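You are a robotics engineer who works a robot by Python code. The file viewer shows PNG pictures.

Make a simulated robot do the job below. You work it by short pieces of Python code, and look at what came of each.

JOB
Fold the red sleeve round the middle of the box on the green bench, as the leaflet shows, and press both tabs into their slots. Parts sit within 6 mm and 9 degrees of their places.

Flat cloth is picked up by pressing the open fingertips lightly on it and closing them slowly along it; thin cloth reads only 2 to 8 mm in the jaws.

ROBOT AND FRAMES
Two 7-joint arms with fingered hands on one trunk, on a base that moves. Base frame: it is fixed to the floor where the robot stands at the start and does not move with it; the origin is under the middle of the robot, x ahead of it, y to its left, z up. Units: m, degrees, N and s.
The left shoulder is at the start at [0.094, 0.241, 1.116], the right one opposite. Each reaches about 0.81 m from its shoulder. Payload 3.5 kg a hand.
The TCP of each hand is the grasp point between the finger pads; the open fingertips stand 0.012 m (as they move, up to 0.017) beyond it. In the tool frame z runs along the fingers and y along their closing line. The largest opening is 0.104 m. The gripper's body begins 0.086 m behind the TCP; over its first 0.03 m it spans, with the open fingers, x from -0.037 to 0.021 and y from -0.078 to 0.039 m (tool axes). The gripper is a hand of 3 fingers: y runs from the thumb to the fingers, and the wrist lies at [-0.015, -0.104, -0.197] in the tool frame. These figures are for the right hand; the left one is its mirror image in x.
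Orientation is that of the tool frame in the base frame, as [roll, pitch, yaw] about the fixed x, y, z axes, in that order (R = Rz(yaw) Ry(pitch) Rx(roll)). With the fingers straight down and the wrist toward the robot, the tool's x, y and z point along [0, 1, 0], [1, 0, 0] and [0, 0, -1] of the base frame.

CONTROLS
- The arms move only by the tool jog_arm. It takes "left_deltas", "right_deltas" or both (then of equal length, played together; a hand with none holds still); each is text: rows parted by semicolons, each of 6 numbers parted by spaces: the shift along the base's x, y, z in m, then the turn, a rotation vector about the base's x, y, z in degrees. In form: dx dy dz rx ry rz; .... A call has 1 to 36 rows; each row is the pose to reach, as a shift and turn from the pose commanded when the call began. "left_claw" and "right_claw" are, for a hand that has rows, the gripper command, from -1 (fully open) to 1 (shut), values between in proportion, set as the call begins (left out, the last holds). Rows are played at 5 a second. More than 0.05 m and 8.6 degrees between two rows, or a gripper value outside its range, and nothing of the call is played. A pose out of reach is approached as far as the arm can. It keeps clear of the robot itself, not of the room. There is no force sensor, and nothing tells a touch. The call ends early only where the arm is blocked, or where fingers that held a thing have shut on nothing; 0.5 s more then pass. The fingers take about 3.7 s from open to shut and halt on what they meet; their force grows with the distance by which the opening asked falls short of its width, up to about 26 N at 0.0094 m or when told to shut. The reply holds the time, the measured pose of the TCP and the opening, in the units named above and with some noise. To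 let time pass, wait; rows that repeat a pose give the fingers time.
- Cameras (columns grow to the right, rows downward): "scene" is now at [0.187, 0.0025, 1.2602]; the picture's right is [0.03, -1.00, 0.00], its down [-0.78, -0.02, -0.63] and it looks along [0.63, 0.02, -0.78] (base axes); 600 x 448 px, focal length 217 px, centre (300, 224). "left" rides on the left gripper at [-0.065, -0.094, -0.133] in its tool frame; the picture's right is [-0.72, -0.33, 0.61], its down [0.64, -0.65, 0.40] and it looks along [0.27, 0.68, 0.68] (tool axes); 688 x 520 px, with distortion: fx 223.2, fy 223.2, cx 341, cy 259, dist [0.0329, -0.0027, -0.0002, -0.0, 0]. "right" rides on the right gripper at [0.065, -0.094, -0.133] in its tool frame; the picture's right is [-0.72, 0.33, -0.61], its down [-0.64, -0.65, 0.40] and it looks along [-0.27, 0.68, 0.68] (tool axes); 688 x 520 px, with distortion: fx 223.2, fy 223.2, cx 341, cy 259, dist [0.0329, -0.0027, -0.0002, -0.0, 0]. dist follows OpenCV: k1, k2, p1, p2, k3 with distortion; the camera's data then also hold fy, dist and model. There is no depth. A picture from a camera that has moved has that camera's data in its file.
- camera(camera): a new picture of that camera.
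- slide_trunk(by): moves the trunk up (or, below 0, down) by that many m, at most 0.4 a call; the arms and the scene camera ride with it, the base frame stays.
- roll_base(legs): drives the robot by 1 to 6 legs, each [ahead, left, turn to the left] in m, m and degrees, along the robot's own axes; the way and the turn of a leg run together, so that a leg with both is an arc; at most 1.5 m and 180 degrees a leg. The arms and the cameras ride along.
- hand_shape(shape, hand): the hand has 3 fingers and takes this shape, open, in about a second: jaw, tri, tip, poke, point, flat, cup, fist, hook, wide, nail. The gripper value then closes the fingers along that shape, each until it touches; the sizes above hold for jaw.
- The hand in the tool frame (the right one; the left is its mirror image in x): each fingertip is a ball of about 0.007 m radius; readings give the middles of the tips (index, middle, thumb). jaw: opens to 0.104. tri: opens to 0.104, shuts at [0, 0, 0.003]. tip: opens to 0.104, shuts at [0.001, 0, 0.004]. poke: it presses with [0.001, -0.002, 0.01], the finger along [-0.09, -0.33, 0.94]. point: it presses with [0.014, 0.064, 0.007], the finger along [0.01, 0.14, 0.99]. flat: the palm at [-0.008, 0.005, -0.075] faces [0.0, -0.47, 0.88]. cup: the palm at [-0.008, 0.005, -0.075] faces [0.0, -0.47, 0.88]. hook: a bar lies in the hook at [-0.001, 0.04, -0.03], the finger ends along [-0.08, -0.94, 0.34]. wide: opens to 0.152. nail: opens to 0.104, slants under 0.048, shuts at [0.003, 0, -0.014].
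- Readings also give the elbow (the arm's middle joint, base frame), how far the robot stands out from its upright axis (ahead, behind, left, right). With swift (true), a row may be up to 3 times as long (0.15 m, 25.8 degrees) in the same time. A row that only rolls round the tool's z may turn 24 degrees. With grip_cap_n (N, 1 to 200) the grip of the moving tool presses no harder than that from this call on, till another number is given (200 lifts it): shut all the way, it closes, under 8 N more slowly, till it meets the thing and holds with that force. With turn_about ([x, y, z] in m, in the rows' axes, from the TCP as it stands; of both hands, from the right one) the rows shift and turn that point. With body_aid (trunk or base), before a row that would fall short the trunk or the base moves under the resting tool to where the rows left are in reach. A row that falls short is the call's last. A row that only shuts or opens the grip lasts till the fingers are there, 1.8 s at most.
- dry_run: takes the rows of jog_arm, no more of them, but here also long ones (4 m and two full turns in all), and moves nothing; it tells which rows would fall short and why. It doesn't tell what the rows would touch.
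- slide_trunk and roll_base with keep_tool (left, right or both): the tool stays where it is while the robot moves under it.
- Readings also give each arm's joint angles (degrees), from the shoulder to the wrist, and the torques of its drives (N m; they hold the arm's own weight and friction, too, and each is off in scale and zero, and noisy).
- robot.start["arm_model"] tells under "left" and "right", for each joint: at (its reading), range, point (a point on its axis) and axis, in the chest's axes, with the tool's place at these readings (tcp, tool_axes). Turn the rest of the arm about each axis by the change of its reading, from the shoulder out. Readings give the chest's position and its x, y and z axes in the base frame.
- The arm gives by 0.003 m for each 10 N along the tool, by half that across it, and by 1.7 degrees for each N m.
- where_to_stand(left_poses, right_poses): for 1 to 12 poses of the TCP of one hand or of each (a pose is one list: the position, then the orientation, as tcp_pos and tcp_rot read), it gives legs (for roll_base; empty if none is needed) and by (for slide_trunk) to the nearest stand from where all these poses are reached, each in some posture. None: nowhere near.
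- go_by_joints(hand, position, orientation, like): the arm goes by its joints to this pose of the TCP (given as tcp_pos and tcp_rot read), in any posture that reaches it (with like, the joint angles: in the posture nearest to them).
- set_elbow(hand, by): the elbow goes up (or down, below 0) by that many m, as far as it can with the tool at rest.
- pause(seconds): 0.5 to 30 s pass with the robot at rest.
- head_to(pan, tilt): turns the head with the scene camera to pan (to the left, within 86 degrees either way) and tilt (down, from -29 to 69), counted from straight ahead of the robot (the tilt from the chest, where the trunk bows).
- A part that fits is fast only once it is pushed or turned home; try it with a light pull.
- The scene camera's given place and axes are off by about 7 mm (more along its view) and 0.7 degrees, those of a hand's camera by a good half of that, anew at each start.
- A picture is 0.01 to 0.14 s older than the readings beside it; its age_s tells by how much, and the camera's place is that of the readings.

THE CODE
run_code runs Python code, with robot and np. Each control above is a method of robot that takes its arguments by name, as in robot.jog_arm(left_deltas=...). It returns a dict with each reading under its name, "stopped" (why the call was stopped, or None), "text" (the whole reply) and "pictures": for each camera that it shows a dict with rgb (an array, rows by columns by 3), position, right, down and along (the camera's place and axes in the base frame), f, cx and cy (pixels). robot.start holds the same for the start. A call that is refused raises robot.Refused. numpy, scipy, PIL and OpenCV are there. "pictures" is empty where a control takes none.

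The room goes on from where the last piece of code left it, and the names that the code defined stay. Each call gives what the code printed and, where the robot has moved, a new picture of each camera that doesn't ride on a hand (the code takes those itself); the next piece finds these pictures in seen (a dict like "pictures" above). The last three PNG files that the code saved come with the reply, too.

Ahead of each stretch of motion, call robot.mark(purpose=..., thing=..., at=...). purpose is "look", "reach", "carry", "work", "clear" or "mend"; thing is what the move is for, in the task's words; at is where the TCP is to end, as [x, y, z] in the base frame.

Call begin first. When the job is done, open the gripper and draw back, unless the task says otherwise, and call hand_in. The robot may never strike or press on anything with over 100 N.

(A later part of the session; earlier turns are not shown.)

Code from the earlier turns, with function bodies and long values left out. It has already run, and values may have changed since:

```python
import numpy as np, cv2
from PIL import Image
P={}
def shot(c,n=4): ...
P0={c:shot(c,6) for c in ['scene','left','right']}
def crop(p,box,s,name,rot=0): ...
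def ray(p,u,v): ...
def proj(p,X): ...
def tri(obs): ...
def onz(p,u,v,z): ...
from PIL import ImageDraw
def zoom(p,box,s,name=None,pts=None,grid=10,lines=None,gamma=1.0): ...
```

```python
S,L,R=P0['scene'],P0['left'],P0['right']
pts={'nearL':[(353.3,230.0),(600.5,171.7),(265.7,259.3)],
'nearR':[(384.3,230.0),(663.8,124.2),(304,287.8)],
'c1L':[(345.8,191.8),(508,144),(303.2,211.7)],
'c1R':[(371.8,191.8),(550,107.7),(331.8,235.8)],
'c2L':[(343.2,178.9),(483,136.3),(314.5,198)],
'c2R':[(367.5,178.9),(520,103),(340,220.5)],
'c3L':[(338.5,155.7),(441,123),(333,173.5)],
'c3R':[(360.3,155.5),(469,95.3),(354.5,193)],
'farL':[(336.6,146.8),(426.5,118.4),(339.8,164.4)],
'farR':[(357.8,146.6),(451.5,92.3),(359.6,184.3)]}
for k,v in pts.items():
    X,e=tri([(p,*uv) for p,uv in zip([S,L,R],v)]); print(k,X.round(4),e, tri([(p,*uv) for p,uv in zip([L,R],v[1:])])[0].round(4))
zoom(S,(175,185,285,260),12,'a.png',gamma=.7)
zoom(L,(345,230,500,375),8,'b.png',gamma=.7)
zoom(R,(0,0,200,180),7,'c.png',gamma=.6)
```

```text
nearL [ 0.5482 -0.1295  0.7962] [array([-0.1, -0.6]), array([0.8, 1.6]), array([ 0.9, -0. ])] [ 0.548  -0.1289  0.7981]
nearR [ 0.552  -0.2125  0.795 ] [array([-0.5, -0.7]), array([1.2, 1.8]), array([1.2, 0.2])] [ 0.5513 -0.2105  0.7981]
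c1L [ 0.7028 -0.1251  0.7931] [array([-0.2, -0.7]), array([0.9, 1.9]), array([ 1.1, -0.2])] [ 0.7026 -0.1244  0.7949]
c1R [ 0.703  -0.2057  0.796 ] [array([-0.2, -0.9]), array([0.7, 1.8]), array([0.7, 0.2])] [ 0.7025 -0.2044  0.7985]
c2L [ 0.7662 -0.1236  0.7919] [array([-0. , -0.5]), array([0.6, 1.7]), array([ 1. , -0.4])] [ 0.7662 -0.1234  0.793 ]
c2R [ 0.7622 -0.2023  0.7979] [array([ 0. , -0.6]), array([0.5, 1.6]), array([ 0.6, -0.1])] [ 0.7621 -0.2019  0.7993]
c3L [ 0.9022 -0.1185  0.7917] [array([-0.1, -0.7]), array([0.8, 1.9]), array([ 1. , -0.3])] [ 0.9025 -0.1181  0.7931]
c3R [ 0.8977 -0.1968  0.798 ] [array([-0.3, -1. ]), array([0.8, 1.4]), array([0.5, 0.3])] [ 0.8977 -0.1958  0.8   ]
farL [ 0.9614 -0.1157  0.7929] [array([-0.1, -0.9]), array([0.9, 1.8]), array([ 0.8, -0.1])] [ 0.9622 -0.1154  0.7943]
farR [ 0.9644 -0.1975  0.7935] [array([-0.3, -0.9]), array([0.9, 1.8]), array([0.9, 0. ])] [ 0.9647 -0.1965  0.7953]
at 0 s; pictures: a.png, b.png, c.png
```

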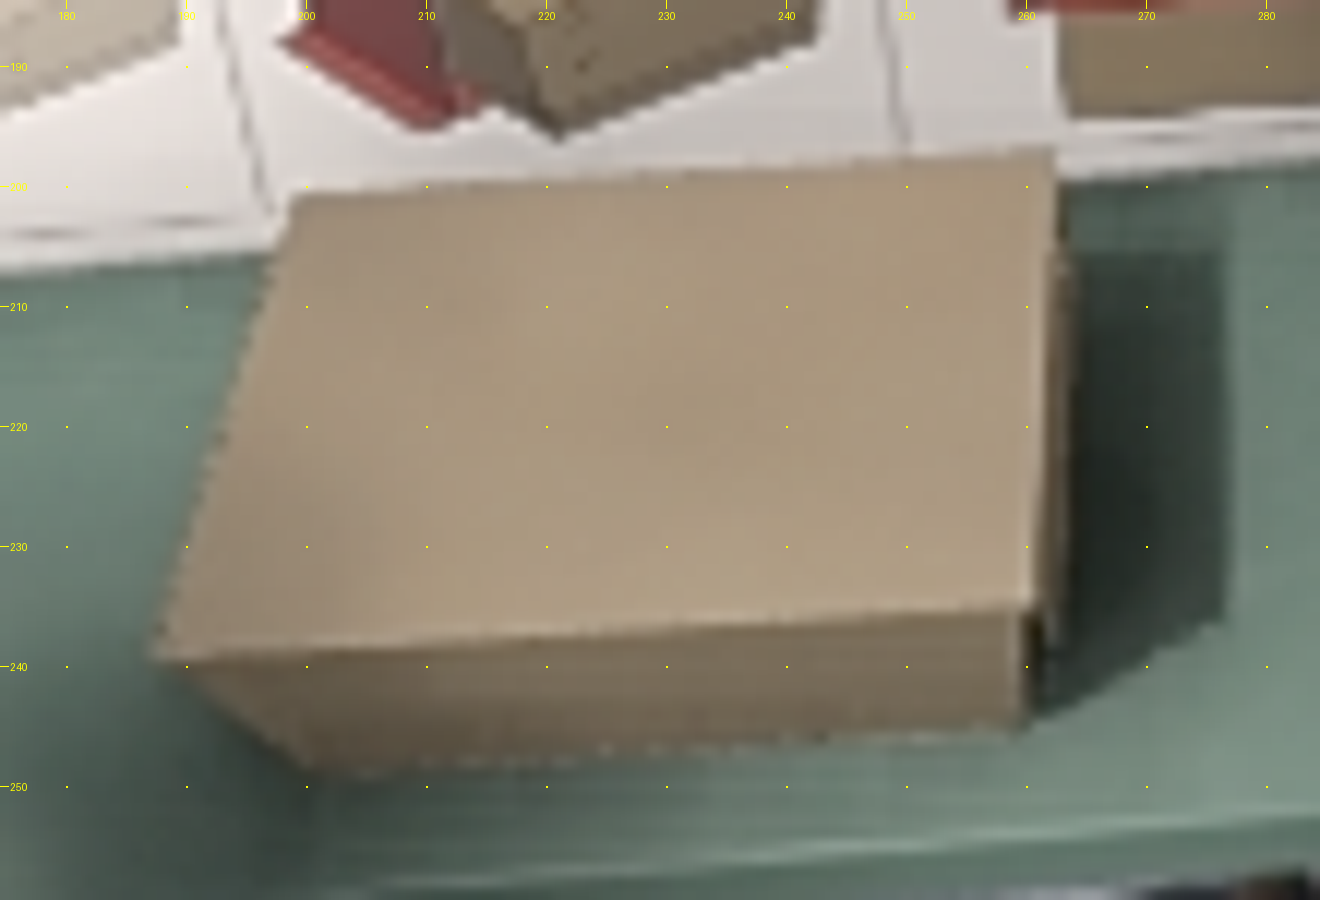

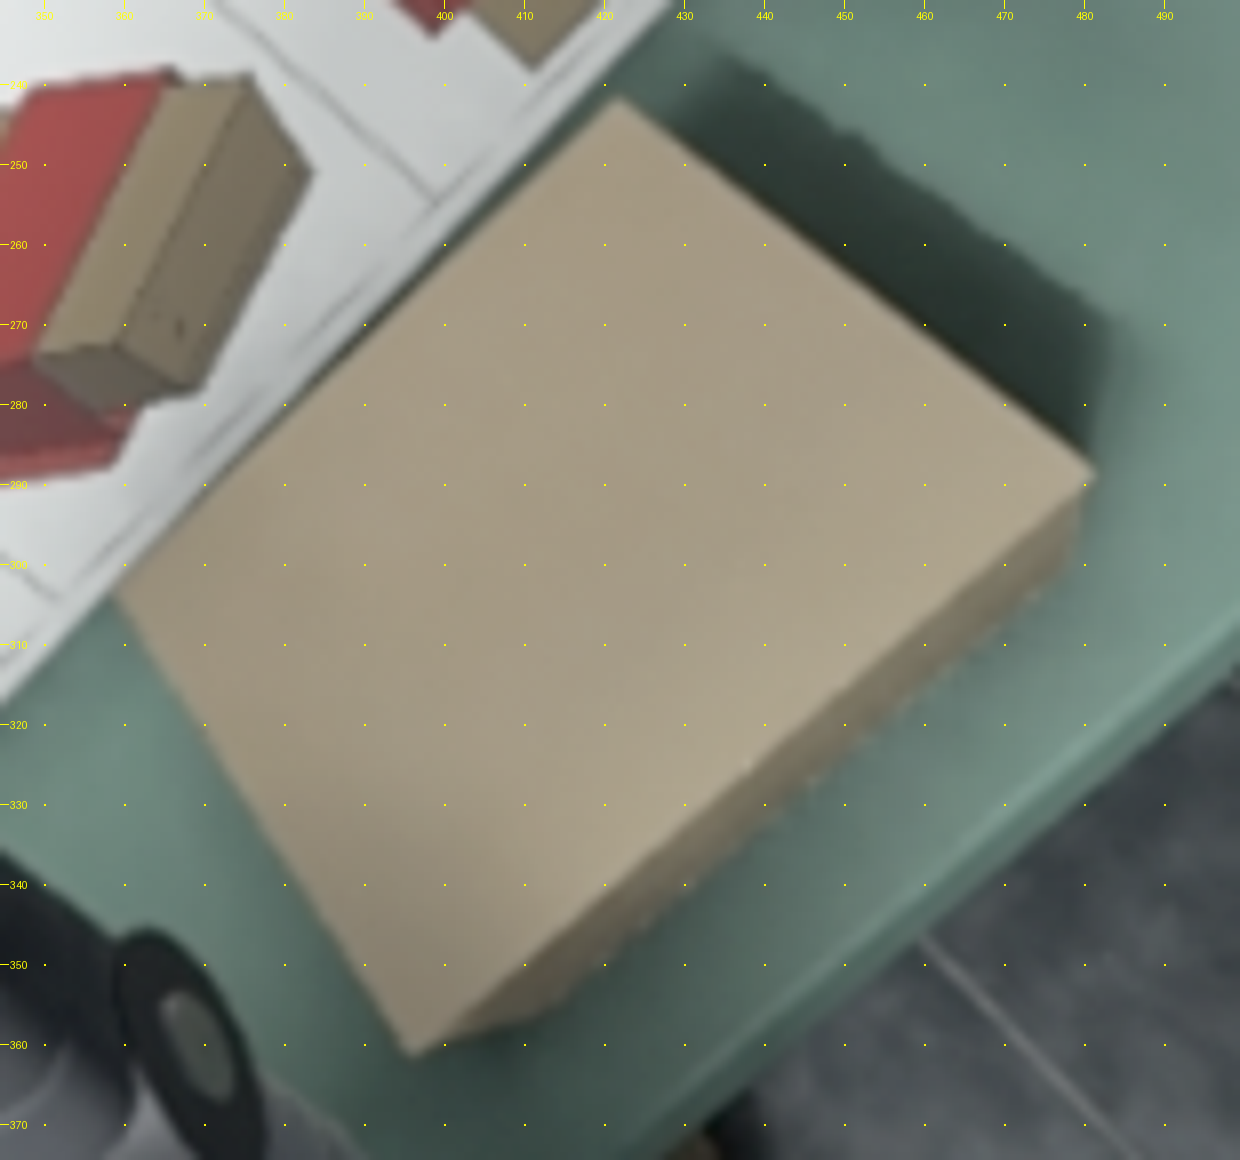

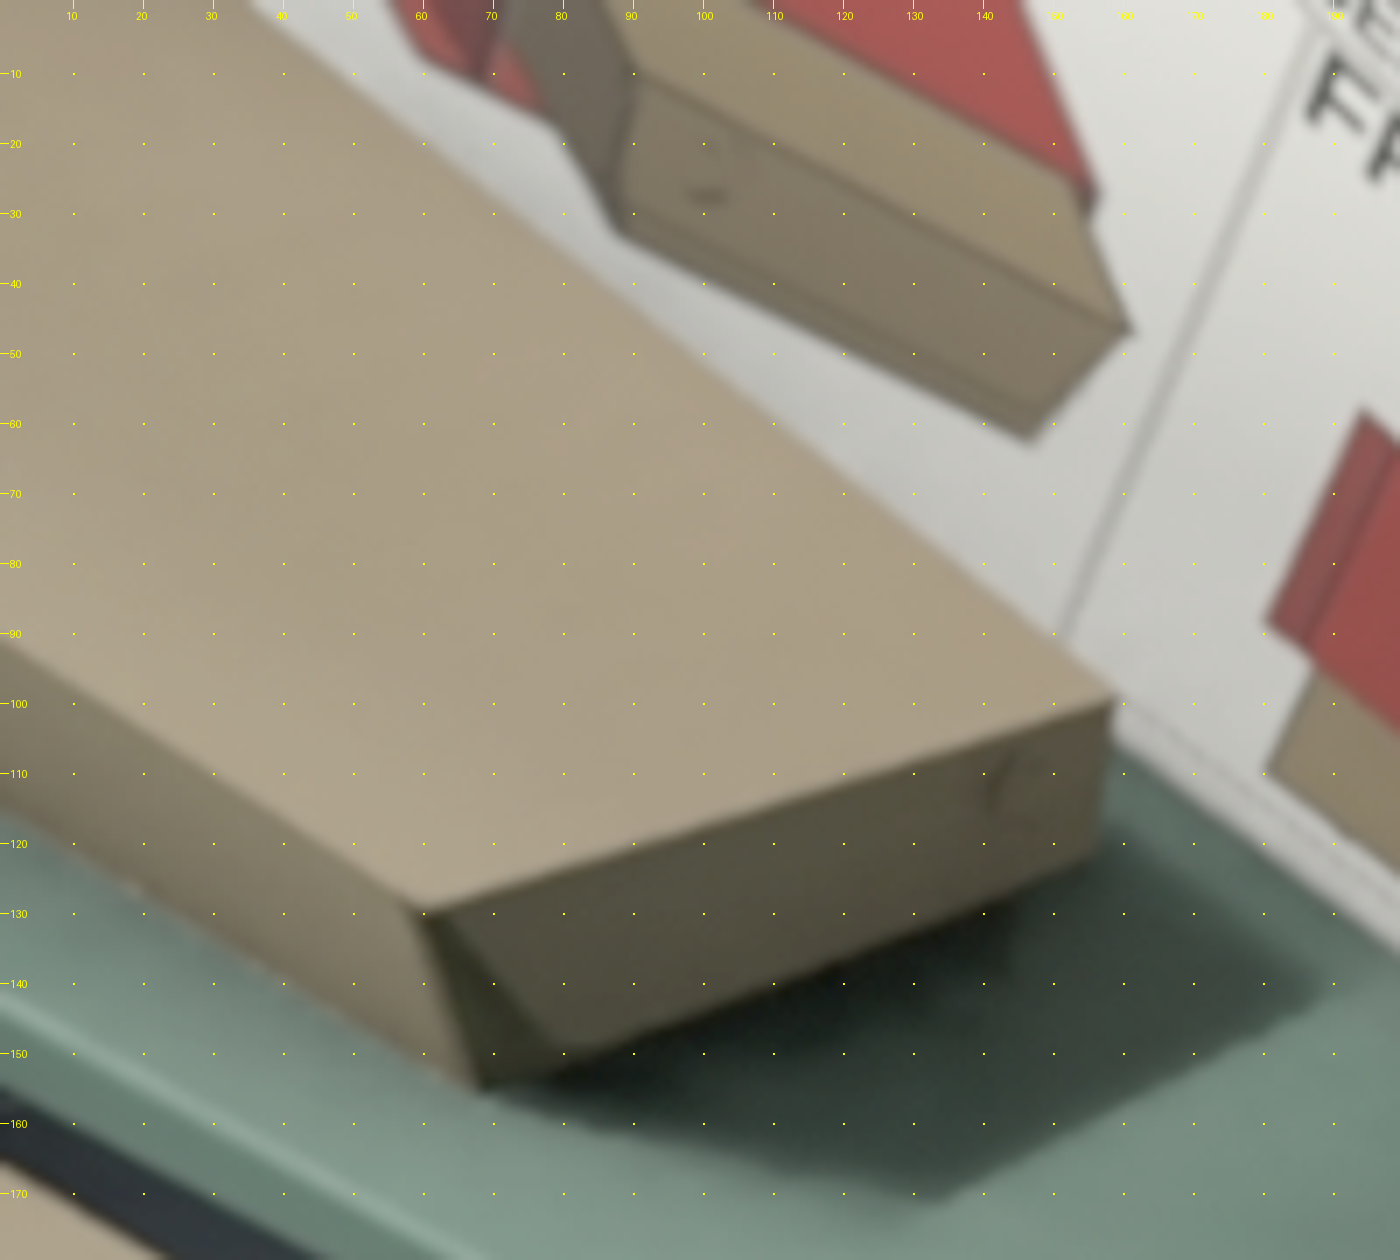

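```python
bp={'tNR':[(260.3,235),(481.8,288.8),(59.5,129.8)],
'tFR':[(262.5,196.8),(421.7,241.2),(159.3,99)],
'tNL':[(186.7,239.4),(395.8,361.8),None],
'tFL':[(198.7,201),(358.3,303.3),None],
'bNR':[(260,245),(477,300.5),(68.3,156)],
'bNL':[(200.5,249),(412,356),None],
'leafBR':[(304.3,196),(458.3,198),(246.5,169.5)],
'leafTR':[(297.8,78),(347,74.5),None],
'benchFR':[(359.3,119.7),(417,71.5),(382.5,168)],
'benchNL':[(131.5,265.5),(359.5,429),None],
}
for k,v in bp.items():
    X,e=tri([(p,*uv) for p,uv in zip([S,L,R],v) if uv]); print(k,X.round(4),e)
print(onz(S,428,241,.795),onz(S,158,208.5,.795))
zoom(S,(340,0,600,300),4,'a.png',grid=20,gamma=.7)
zoom(R,(300,0,688,420),3,'b.png',grid=20,gamma=.7)
zoom(L,(380,0,688,200),4,'c.png',grid=20,gamma=.7)
```

```text
tNR [0.4862 0.1043 0.8462] [array([ 0.5, -0.1]), array([-0.2,  0.7]), array([-0.1, -0.4])]
tFR [0.6152 0.118  0.8458] [array([ 0.2, -0.1]), array([0.5, 1.3]), array([ 1.4, -0.6])]
tNL [0.4678 0.2737 0.8465] [array([ 0.1, -0. ]), array([-0.1,  0.1])]
tFL [0.6032 0.2932 0.8362] [array([ 0.3, -0.2]), array([-0.1,  0.4])]
bNR [0.4955 0.1166 0.7898] [array([-0.3, -0.3]), array([ 0.3, -0.1]), array([0.2, 0.8])]
bNL [0.4768 0.2627 0.7925] [array([ 0.5, -0.2]), array([-0.2,  0.7])]
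leafBR [0.6799 0.0045 0.7929] [array([ 0.1, -0.7]), array([0.5, 1.1]), array([0.4, 0.2])]
leafTR [0.8304 0.0284 1.0645] [array([-0. , -1.1]), array([1. , 1.4])]
benchFR [ 1.1962 -0.2394  0.7881] [array([ 0.3, -0.6]), array([0.6, 2.4]), array([ 1. , -0.8])]
benchNL [0.4265 0.417  0.7891] [array([ 0.1, -0. ]), array([-0.1,  0.1])]
[ 0.51721527 -0.31884214  0.795     ] [0.60866738 0.43109035 0.795     ]
at 0 s; pictures: a.png, b.png, c.png
```

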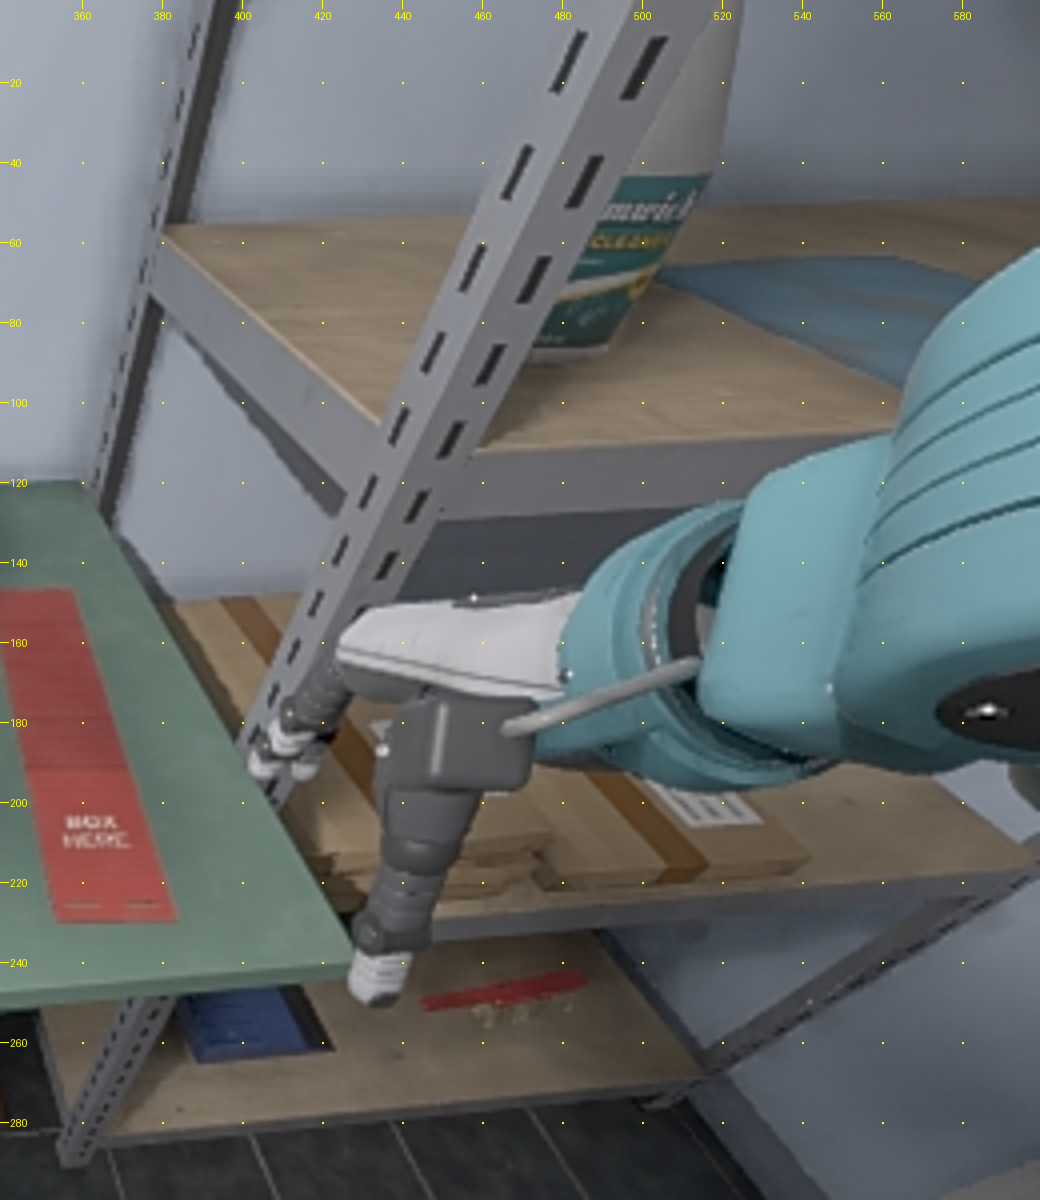

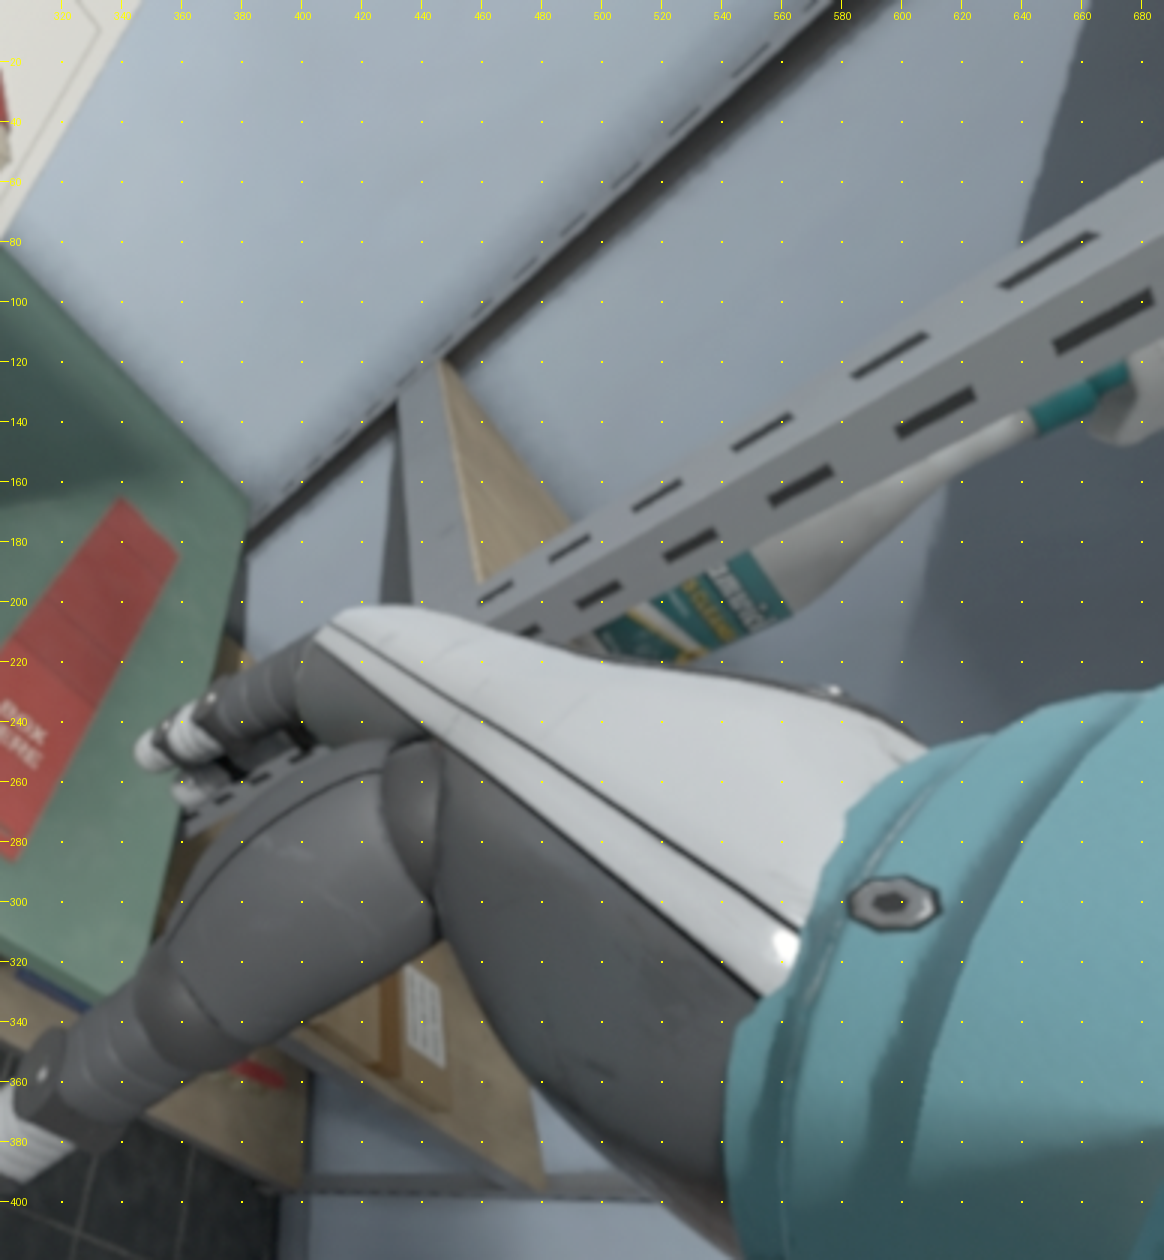

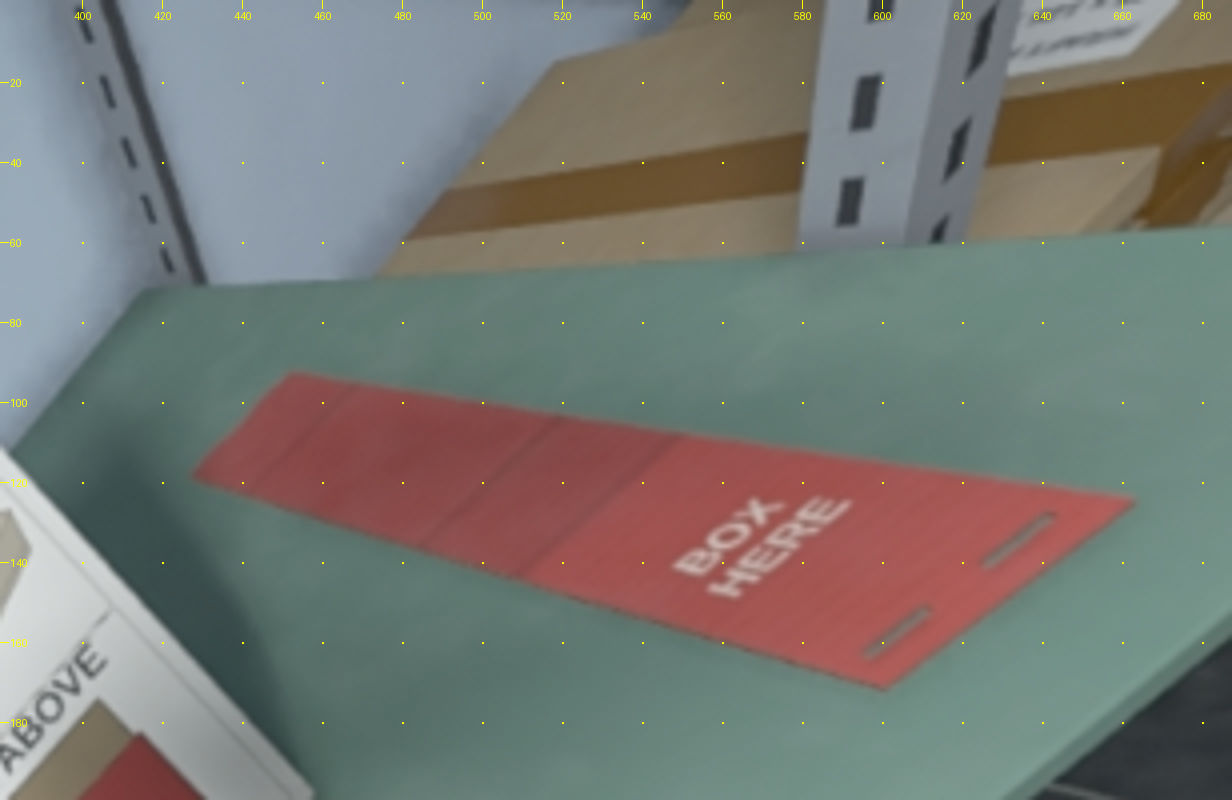

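```python
from scipy.spatial.transform import Rotation as Rot
from scipy.optimize import least_squares
np.set_printoptions(precision=4,suppress=True,linewidth=160)
AM=robot.start['arm_model']
def fk(h,q,cp,ca):
    m=AM[h]; Rm=np.eye(3); t=np.zeros(3); pts=[]
    for i in range(7):
        a=np.array(m['axis'][i]); a=a/np.linalg.norm(a); p=np.array(m['point'][i])
        pts.append(Rm@p+t)
        Ri=Rot.from_rotvec(a*np.radians(q[i]-m['at'][i])).as_matrix()
        t=Rm@(p-Ri@p)+t; Rm=Rm@Ri
    C=np.array(ca).T; cp=np.array(cp)
    return C@(Rm@np.array(m['tcp'])+t)+cp, C@Rm@np.array(m['tool_axes']).T, np.array(pts)@C.T+cp
st=robot.start
for h in ['left','right']:
    print(fk(h,st[h+'_joint angles'],st['chest position'],st['chest axes']))
# post
print('post foot',onz(S,357,290.5,0))
def vert_line(obs):
    A=[];b=[]
    for p,u,v in obs:
        o,d=ray(p,u,v); n=np.array([-d[1],d[0]]); n/=np.linalg.norm(n); A.append(n); b.append(n@o[:2])
    return np.linalg.lstsq(np.array(A),np.array(b),rcond=None)[0]
print('post corner',vert_line([(S,445,105),(L,608,45),(R,640,108)]))
print('shelf',tri([(S,379,57),(R,446,119)]))
print('base dome',tri([(S,300,388),(L,640,432)]),onz(L,616,480,.3),onz(R,80,470,.3),onz(R,10,412,.3),onz(S,300,388,.3))
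print('stool',onz(S,297,301,0),onz(R,173,298,0))
def rpy(M): return Rot.from_matrix(M).as_euler('xyz',degrees=True)
def mat(e): return Rot.from_euler('xyz',e,degrees=True).as_matrix()
def Rv(*v): return Rot.from_rotvec(np.radians(v)).as_matrix()
D0=mat([180,0,90])
for tilt in [0,15,25]:
    print(tilt,robot.where_to_stand(right_poses=[[0.95,-0.157,0.80,*rpy(Rv(0,tilt,0)@D0)]])['text'])
    print(tilt,robot.where_to_stand(left_poses=[[0.95,-0.157,0.80,*rpy(Rv(0,tilt,0)@D0)]])['text'])
print(robot.where_to_stand(left_poses=[[0.543,0.197,0.83,180,0,96],[0.635,-0.168,0.83,180,0,92]])['text'])
print(robot.where_to_stand(right_poses=[[0.543,0.197,0.83,180,0,96],[0.635,-0.168,0.83,180,0,92]])['text'])
```

```text
(array([0.4509, 0.1996, 1.0769]), array([[-0.0009,  1.    , -0.0022],
       [ 1.    ,  0.0009,  0.0002],
       [ 0.0003, -0.0022, -1.    ]]), array([[0.0935, 0.1728, 1.1157],
       [0.0935, 0.2398, 1.1157],
       [0.156 , 0.3049, 1.1097],
       [0.3187, 0.4424, 1.1144],
       [0.3453, 0.3741, 1.1725],
       [0.347 , 0.2145, 1.2743],
       [0.3799, 0.2145, 1.2303]]))
(array([ 0.4276, -0.1829,  0.993 ]), array([[-0.0006,  0.9999,  0.0011],
       [ 1.    ,  0.0006, -0.001 ],
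       [-0.0011,  0.0011, -0.9999]]), array([[ 0.0935, -0.1742,  1.1157],
       [ 0.0935, -0.2412,  1.1157],
       [ 0.153 , -0.3052,  1.092 ],
       [ 0.3126, -0.4398,  1.0497],
       [ 0.3351, -0.3631,  1.0985],
       [ 0.3229, -0.1979,  1.1901],
       [ 0.3561, -0.198 ,  1.1463]]))
post foot [ 0.706  -0.3222  0.    ]
post corner [ 0.7162 -0.3108]
shelf (array([ 1.1707, -0.2562,  1.0271]), [array([ 0.2, -0.1]), array([-0.2, -0. ])])
base dome (array([0.2237, 0.0114, 0.0373]), [array([-1.7,  1.3]), array([ 0.7, -3.2])]) [0.2005 0.1506 0.3   ] [ 0.2084 -0.1413  0.3   ] [0.2456 0.0285 0.3   ] [0.2197 0.0036 0.3   ]
stool [0.632  0.0339 0.    ] [0.6442 0.0242 0.    ]
0 legs: [[0.3, 0.075, 0.0]]
by: 0.0
0 legs: [[0.375, -0.15, 0.0]]
by: 0.0
15 legs: [[0.3, 0.0, 0.0], [0.0, 0.0, 15.0]]
by: 0.0
15 legs: [[0.375, -0.225, 0.0]]
by: 0.0
25 legs: [[0.375, -0.15, 0.0], [0.0, 0.0, 15.0]]
by: 0.0
25 legs: [[0.375, -0.15, 0.0], [0.0, 0.0, -15.0]]
by: 0.0
legs: [[0.075, -0.15, 0.0]]
by: 0.0
legs: [[0.075, 0.075, 0.0]]
by: 0.0
at 0 s; pictures: scene
```

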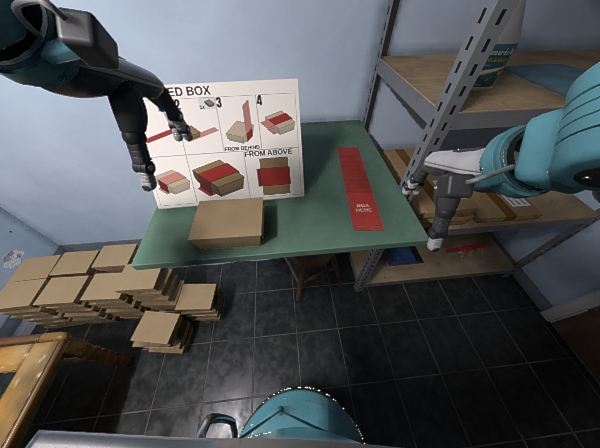

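```python
def side(ims,name):
    W=sum(i.width for i in ims);H=max(i.height for i in ims); o=Image.new('RGB',(W,H));x=0
    for i in ims: o.paste(i,(x,0)); x+=i.width
    o.save(name)
def tips(r,h):
    return np.array(r[h+'_tcp_pos'])+np.array(r[h+'_fingertips'])@mat(r[h+'_tcp_rot']).T
T=np.vstack([tips(st,'left'),tips(st,'right')])
side([zoom(L,(270,205,350,285),10,pts=T[:3],gamma=.6),zoom(L,(330,335,410,415),10,pts=T[:3],gamma=.6)],'a.png')
side([zoom(S,(125,100,205,200),9,pts=T[:3],gamma=.6),zoom(S,(390,160,470,260),9,pts=T[3:],gamma=.6)],'b.png')
def rect(p,O,ex,ey,w,h,res):
    u,v=np.meshgrid(np.arange(0,w,res),np.arange(0,h,res))
    X=O+u[...,None]*ex+v[...,None]*ey
    m=proj(p,X.reshape(-1,3)).reshape(*u.shape,2).astype(np.float32)
    return cv2.remap(p['rgb'],m[...,0],m[...,1],cv2.INTER_CUBIC)
BR=np.array([0.6799,0.0045,0.7929]);TR=np.array([0.8304,0.0284,1.0645]);BL=np.array([0.6087,0.4311,0.793])
ex=(BR-BL)/np.linalg.norm(BR-BL);ey=(BR-TR)/np.linalg.norm(BR-TR)
Image.fromarray(np.vstack([rect(p,TR+BL-BR,ex,ey,.44,.32,.0005) for p in (S,L)])).save('c.png')
```

```text
at 0 s; pictures: a.png, b.png, c.png
```

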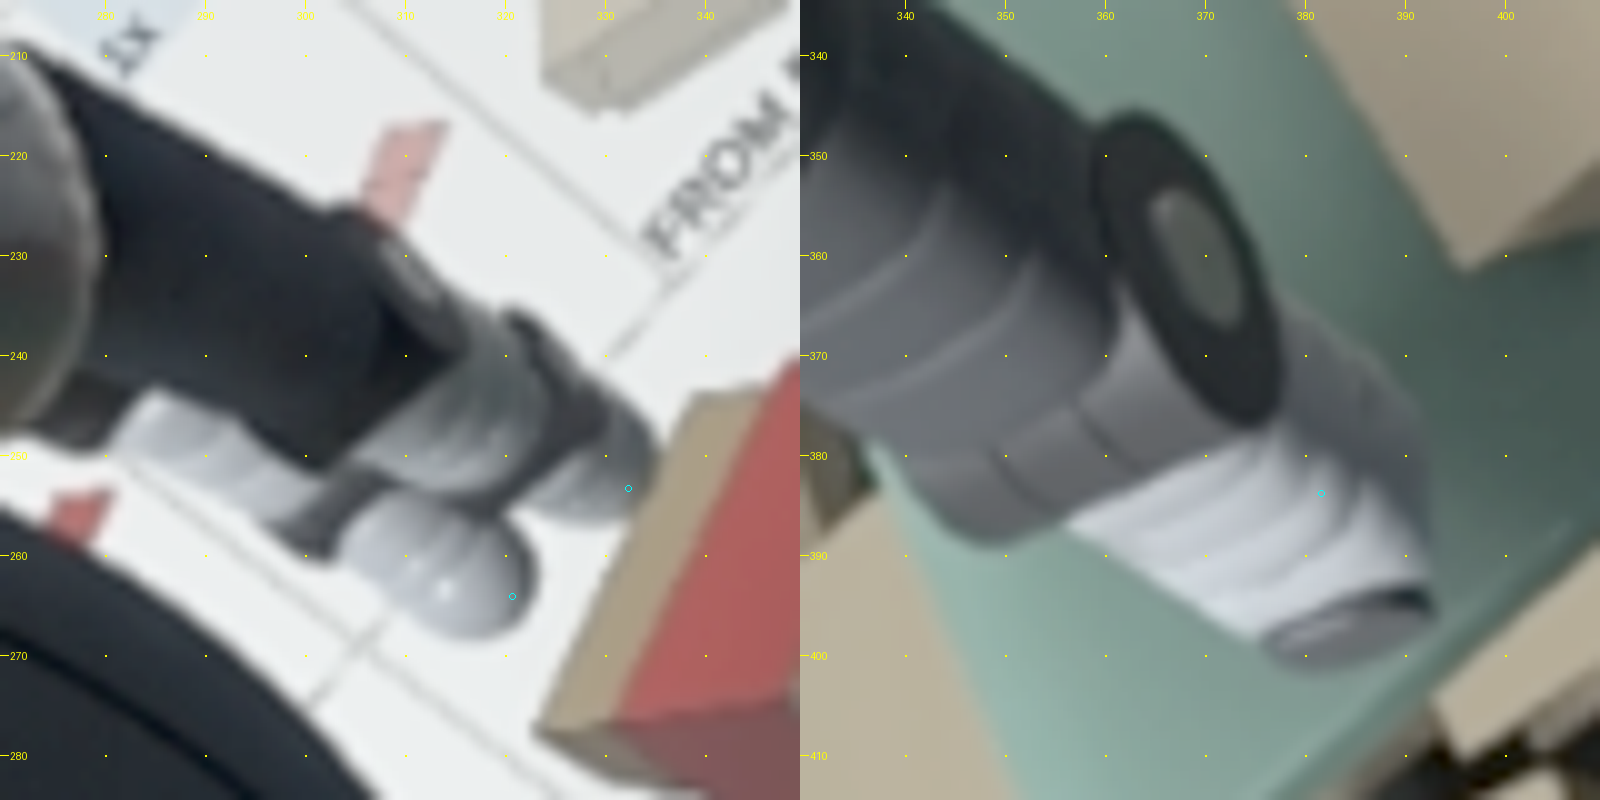

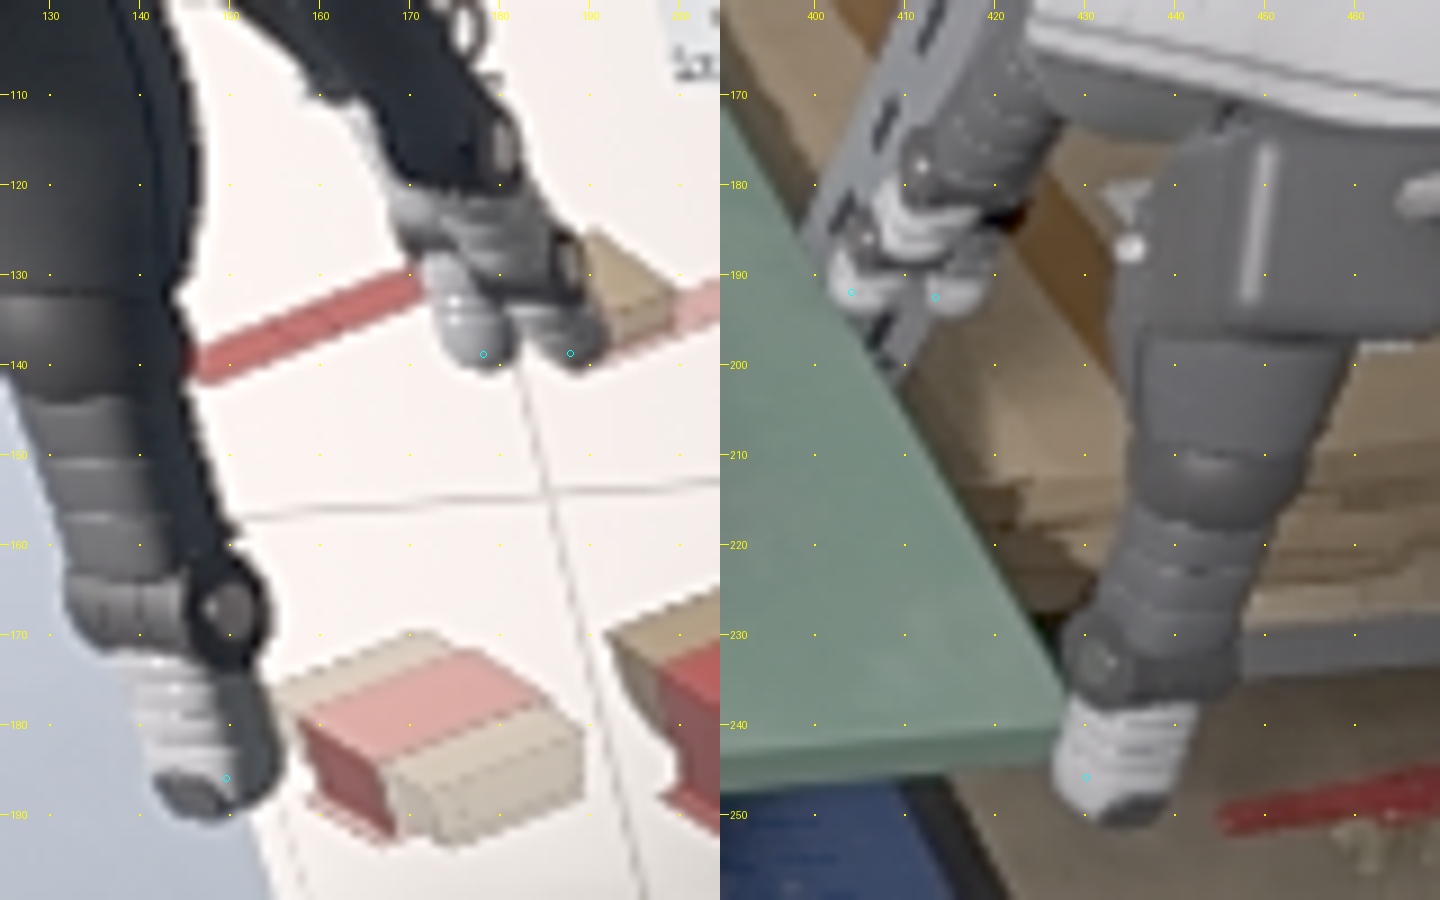

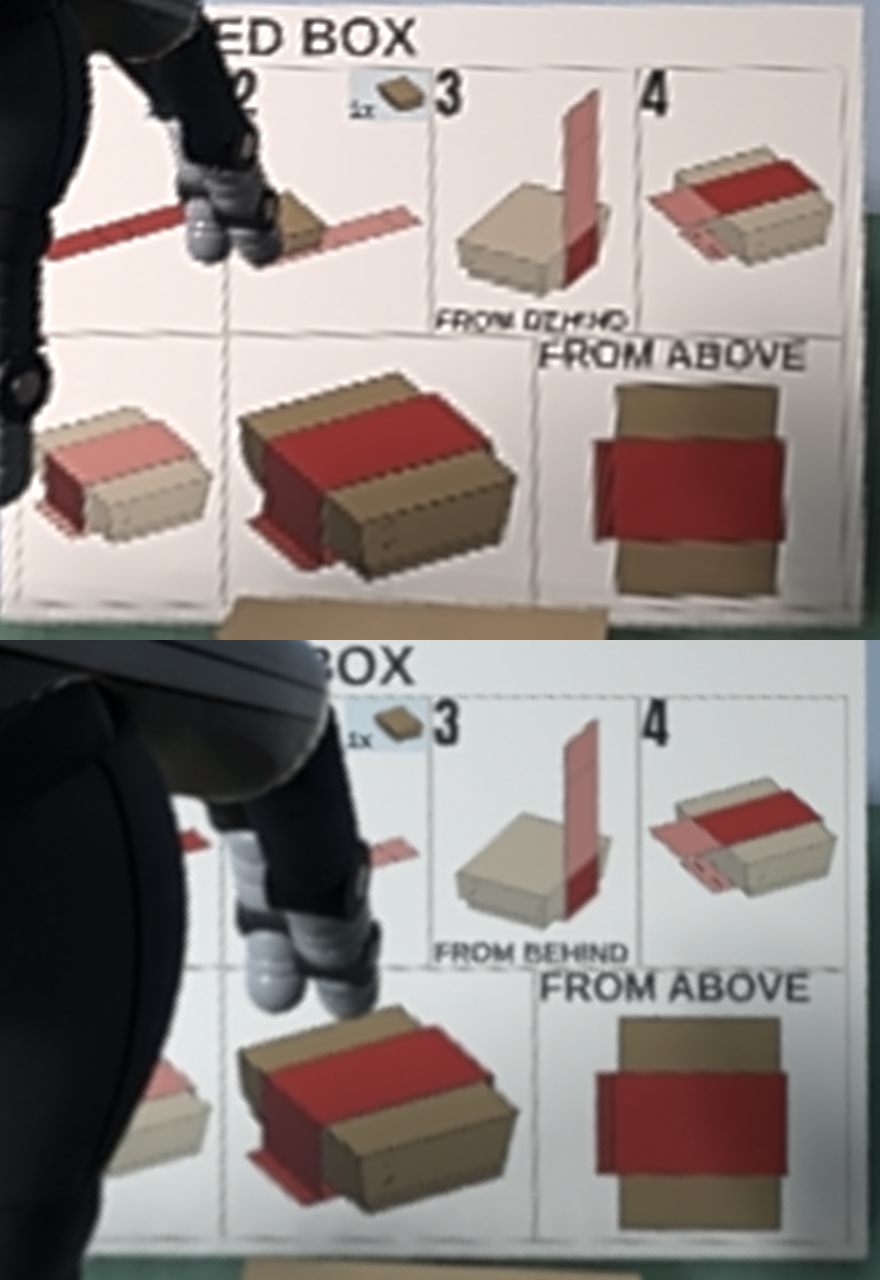

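```python
V={'S0':('scene',S),'L0':('left',L),'R0':('right',R)}
OBS={}
def addobs(k,**kw):
    OBS.setdefault(k,{}).update(kw)
for k,v in list(pts.items())+list(bp.items()):
    if k in ('bNR','bNL','c2L','c2R','c3L','c3R'): continue
    addobs(k,**{n:uv for n,uv in zip(['S0','L0','R0'],v) if uv})
addobs('slotL',S0=(360.2,225.6),L0=(603.5,157.4),R0=(279.7,260.5))
addobs('slotR',S0=(375.2,225.6),L0=(634.2,134.3),R0=(298.3,274.4))
CAMS=['scene','left','right']; CAL={c:np.zeros(6) for c in CAMS}
def cal(c,p,e=None):
    e=CAL[c] if e is None else e
    M=np.stack([p['right'],p['down'],p['along']],1); u,_,vt=np.linalg.svd(M); M=u@vt
    q=dict(p); q['position']=p['position']+M@e[:3]; M=M@Rot.from_rotvec(e[3:]).as_matrix()
    q['right'],q['down'],q['along']=M.T; return q
SIG={'scene':np.array([.004,.004,.007,.008,.008,.008]),'left':np.array([.0025,.0025,.004,.005,.005,.005]),'right':np.array([.0025,.0025,.004,.005,.005,.005])}
PL=[['nearL','nearR','c1L','c1R','farL','farR','slotL','slotR'],['tNR','tFR','tNL','tFL']]
def BA(show=True):
    ks=[k for k in OBS if len(OBS[k])>1]
    X0=[tri([(cal(*V[n]),*uv) for n,uv in OBS[k].items()])[0] for k in ks]
    def res(x):
        E={c:x[6*i:6*i+6] for i,c in enumerate(CAMS)}; X=dict(zip(ks,x[18:].reshape(-1,3)))
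        W={n:cal(c,p,E[c]) for n,(c,p) in V.items()}
        r=[E[c]/SIG[c] for c in CAMS]
        for k in ks:
            for n,uv in OBS[k].items(): r.append((proj(W[n],X[k])-uv)/.4)
        for g in PL:
            z=np.array([X[k][2] for k in g if k in X]); r.append((z-z.mean())/.0005)
        return np.concatenate(r)
    s=least_squares(res,np.concatenate([CAL[c] for c in CAMS]+X0),loss='soft_l1',f_scale=2,x_scale=.003)
    for i,c in enumerate(CAMS): CAL[c]=s.x[6*i:6*i+6]
    X=dict(zip(ks,s.x[18:].reshape(-1,3)))
    if show:
        for c in CAMS: print(c,CAL[c][:3]*1000,np.degrees(CAL[c][3:]))
        for k in ks: print(k,X[k],{n:tuple(np.round(proj(cal(*V[n]),X[k])-uv,1).tolist()) for n,uv in OBS[k].items()})
    return X
X=BA()
print(np.linalg.norm(X['tNR']-X['tFR']),np.linalg.norm(X['tNL']-X['tFL']),np.linalg.norm(X['tNR']-X['tNL']),np.linalg.norm(X['tFR']-X['tFL']))
bc=np.mean([X[k] for k in PL[1]],0); d=X['tNL']-X['tNR']+X['tFL']-X['tFR']; print(bc,np.degrees(np.arctan2(-d[0],d[1])))
print('wall',onz(R,390,458,0),onz(R,688,515,0),'stool',onz(R,247,307,0), onz(S,333,283,0))
for p,uv in [(R,(0,519)),(L,(687,519))]: print(onz(p,*uv,.79))
```

```text
scene [-0.9376  1.8432  3.0172] [ 0.3841 -0.0344 -0.0559]
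left [0.413  0.5299 3.3755] [-0.1485  0.1547  0.0987]
right [ 1.8698 -0.333  -3.3244] [ 0.102  -0.0073  0.0458]
nearL [ 0.5493 -0.1283  0.7955] {'S0': (0.1, 0.1), 'L0': (0.0, 0.1), 'R0': (0.1, -0.1)}
nearR [ 0.553  -0.2106  0.7953] {'S0': (-0.3, -0.2), 'L0': (0.3, -0.0), 'R0': (0.0, -0.5)}
c1L [ 0.7018 -0.1229  0.7954] {'S0': (-0.1, -0.2), 'L0': (0.3, 0.1), 'R0': (0.1, -0.3)}
c1R [ 0.7044 -0.2047  0.7956] {'S0': (0.0, -0.3), 'L0': (-0.1, -0.1), 'R0': (-0.2, 0.4)}
farL [ 0.9588 -0.1137  0.7955] {'S0': (0.0, -0.2), 'L0': (0.0, 0.0), 'R0': (-0.1, 0.1)}
farR [ 0.9628 -0.1952  0.7955] {'S0': (-0.2, -0.2), 'L0': (-0.0, -0.1), 'R0': (-0.1, 0.2)}
tNR [0.4851 0.1048 0.8493] {'S0': (0.3, 0.1), 'L0': (-0.1, -0.1), 'R0': (-0.1, -0.0)}
tFR [0.6125 0.1186 0.8493] {'S0': (-0.0, 0.2), 'L0': (0.1, 0.3), 'R0': (0.3, -0.2)}
tNL [0.4667 0.2722 0.8493] {'S0': (-0.1, 0.3), 'L0': (-0.0, -0.1)}
tFL [0.5929 0.2863 0.8492] {'S0': (-0.0, -0.3), 'L0': (0.1, 0.1)}
leafBR [0.6785 0.0059 0.7957] {'S0': (0.1, -0.3), 'L0': (-0.2, -0.3), 'R0': (-0.4, 0.3)}
leafTR [0.8288 0.03   1.0634] {'S0': (-0.0, 0.2), 'L0': (-0.1, -0.1)}
benchFR [ 1.1906 -0.2369  0.7916] {'S0': (0.5, 0.4), 'L0': (-0.0, 0.2), 'R0': (0.2, -0.4)}
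benchNL [0.4255 0.4117 0.7952] {'S0': (-0.0, 0.0), 'L0': (0.0, -0.0)}
slotL [ 0.5647 -0.1482  0.7957] {'S0': (-0.1, 0.2), 'L0': (-0.1, 0.1), 'R0': (0.2, 0.2)}
slotR [ 0.5661 -0.1894  0.7957] {'S0': (-0.0, 0.1), 'L0': (-0.2, 0.0), 'R0': (0.1, 0.3)}
0.12809182515350262 0.12697620355982572 0.16834231713008033 0.16883497597521313
[0.5393 0.1955 0.8493] 6.469624677501643
wall [ 0.5688 -1.3493  0.    ] [  2.6941 -10.2847   0.    ] stool [ 0.7847 -0.2345  0.    ] [ 0.749  -0.1818  0.    ]
[ 0.2518 -0.1087  0.79  ]
[0.2541 0.1191 0.79  ]
at 0 s; pictures: none, as the robot has not moved
```

```python
from scipy.interpolate import PchipInterpolator
def state(n=4):
    rs=[robot.camera(camera='scene') for i in range(n)]
    return rs
print(robot.camera(camera='scene').keys())
CMD={h:(np.array(st[h+'_tcp_pos']),mat(st[h+'_tcp_rot'])) for h in ['left','right']}
LAST=st
def sync(r,hs=('left','right')):
    for h in hs: CMD[h]=(np.array(r[h+'_tcp_pos']),mat(r[h+'_tcp_rot']))
def path(h,wps,n=None,step=.025,ang=6,ease=True):
    p0,R0=CMD[h]
    Q=np.array([np.zeros(6)]+[np.r_[np.array(p)-p0,np.degrees(Rot.from_matrix(M@R0.T).as_rotvec())] for p,M in wps])
    d=np.maximum(np.linalg.norm(np.diff(Q[:,:3],axis=0),axis=1)/step,np.linalg.norm(np.diff(Q[:,3:],axis=0),axis=1)/ang)+1e-6
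    s=np.r_[0,np.cumsum(d)]
    if n is None: n=max(2,int(np.ceil(s[-1]*(1.3 if ease else 1))))
    t=np.arange(1,n+1)/n
    if ease: t=.4*t+.6*(3*t*t-2*t**3)
    return PchipInterpolator(s,Q)(t*s[-1])
def txt(Q): return '; '.join(' '.join('%.5f'%x for x in q) for q in Q)
def rep(r,hs=('left','right')):
    print('t',r['time'],'stopped',r['stopped'],'base',r['robot x, y, heading'],'chest',r['chest position'])
    for h in hs:
        print(h,r[h+'_tcp_pos'],r[h+'_tcp_rot'],'w',r[h+'_width'],'err mm',((np.array(r[h+'_tcp_pos'])-CMD[h][0])*1000).round(1))
        print('  q',r[h+'_joint angles'],'tau',r[h+'_joint torques'],'elbow',r[h+'_elbow'],'tips',r[h+'_fingertips'])
def play(left=None,right=None,dry=False,**kw):
    global LAST
    a={}
    if left is not None: a['left_deltas']=txt(left)
    if right is not None: a['right_deltas']=txt(right)
    if dry:
        r=robot.dry_run(**a); print(r['text']); return r
    r=robot.jog_arm(**a,**kw); LAST=r
    for h,Q in (('left',left),('right',right)):
        if Q is not None:
            CMD[h]=(CMD[h][0]+Q[-1][:3],Rv(*Q[-1][3:])@CMD[h][1])
    if r['stopped']: print(r['text'])
    rep(r,[h for h,Q in (('left',left),('right',right)) if Q is not None]); return r
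RB=mat([180,0,96.5])
Q=path('left',[([0.515,0.197,0.99],mat([180,0,94.5])),([0.5393,0.1955,0.885],RB)])
play(left=Q,dry=True)
robot.mark(purpose='reach',thing='box',at=[0.5393,0.1955,0.828])
r=robot.hand_shape(shape='wide',hand='left'); rep(r,['left'])
r=play(left=Q)
print(r['pictures'].keys())
L1=shot('left');S1=shot('scene');R1=shot('right')
box=[X[k] for k in ['tNR','tFR','tFL','tNL','tNR']]
zoom(cal('left',L1),(0,0,688,520),2,'a.png',pts=tips(r,'left'),lines=[box],grid=50)
zoom(cal('scene',S1),(120,60,340,280),6,'b.png',pts=tips(r,'left'),grid=20)
zoom(cal('right',R1),(0,0,300,200),4,'c.png',pts=tips(r,'left'),grid=20)
```

```text
dict_keys(['stopped', 'text', 'taken', 'pictures'])
every row is in reach
left fingertips at the last pose, as now bent (base frame): [[0.598, 0.196, 0.882], [0.597, 0.213, 0.881], [0.481, 0.189, 0.883]]
t 0.9 stopped None base [-0.0019, -0.0002, -0.1] chest [0.0739, -0.0007, 1.1198]
left [0.4516, 0.2002, 1.0771] [180.0, 0.1, 89.9] w 0.1493 err mm [ 0.  -0.1  0. ]
  q [96.5, 46.0, -46.0, 129.5, 73.6, -115.2, 68.7] tau [9.77, 0.36, 5.89, -1.6, -0.58, 0.38, 0.06] elbow [0.3189, 0.4421, 1.1168] tips [[-0.0065, 0.0814, -0.0129], [0.0109, 0.0799, -0.0104], [0.0002, -0.0831, -0.0141]]
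t 3.7 stopped None base [-0.0019, -0.0002, -0.1] chest [0.0737, 0.0009, 1.1214]
left [0.5378, 0.1961, 0.8866] [179.8, -0.3, 96.7] w 0.1519 err mm [-1.5  0.6  1.6]
  q [81.7, 47.6, -72.8, 119.3, 43.3, -88.2, 73.3] tau [10.83, 1.18, 7.38, 1.93, -0.75, 0.37, 0.04] elbow [0.3026, 0.4467, 1.0475] tips [[-0.006, 0.0819, -0.014], [0.0105, 0.0827, -0.0128], [-0.0001, -0.0835, -0.0143]]
dict_keys([])
at 4 s; pictures: scene, a.png, b.png, c.png
```

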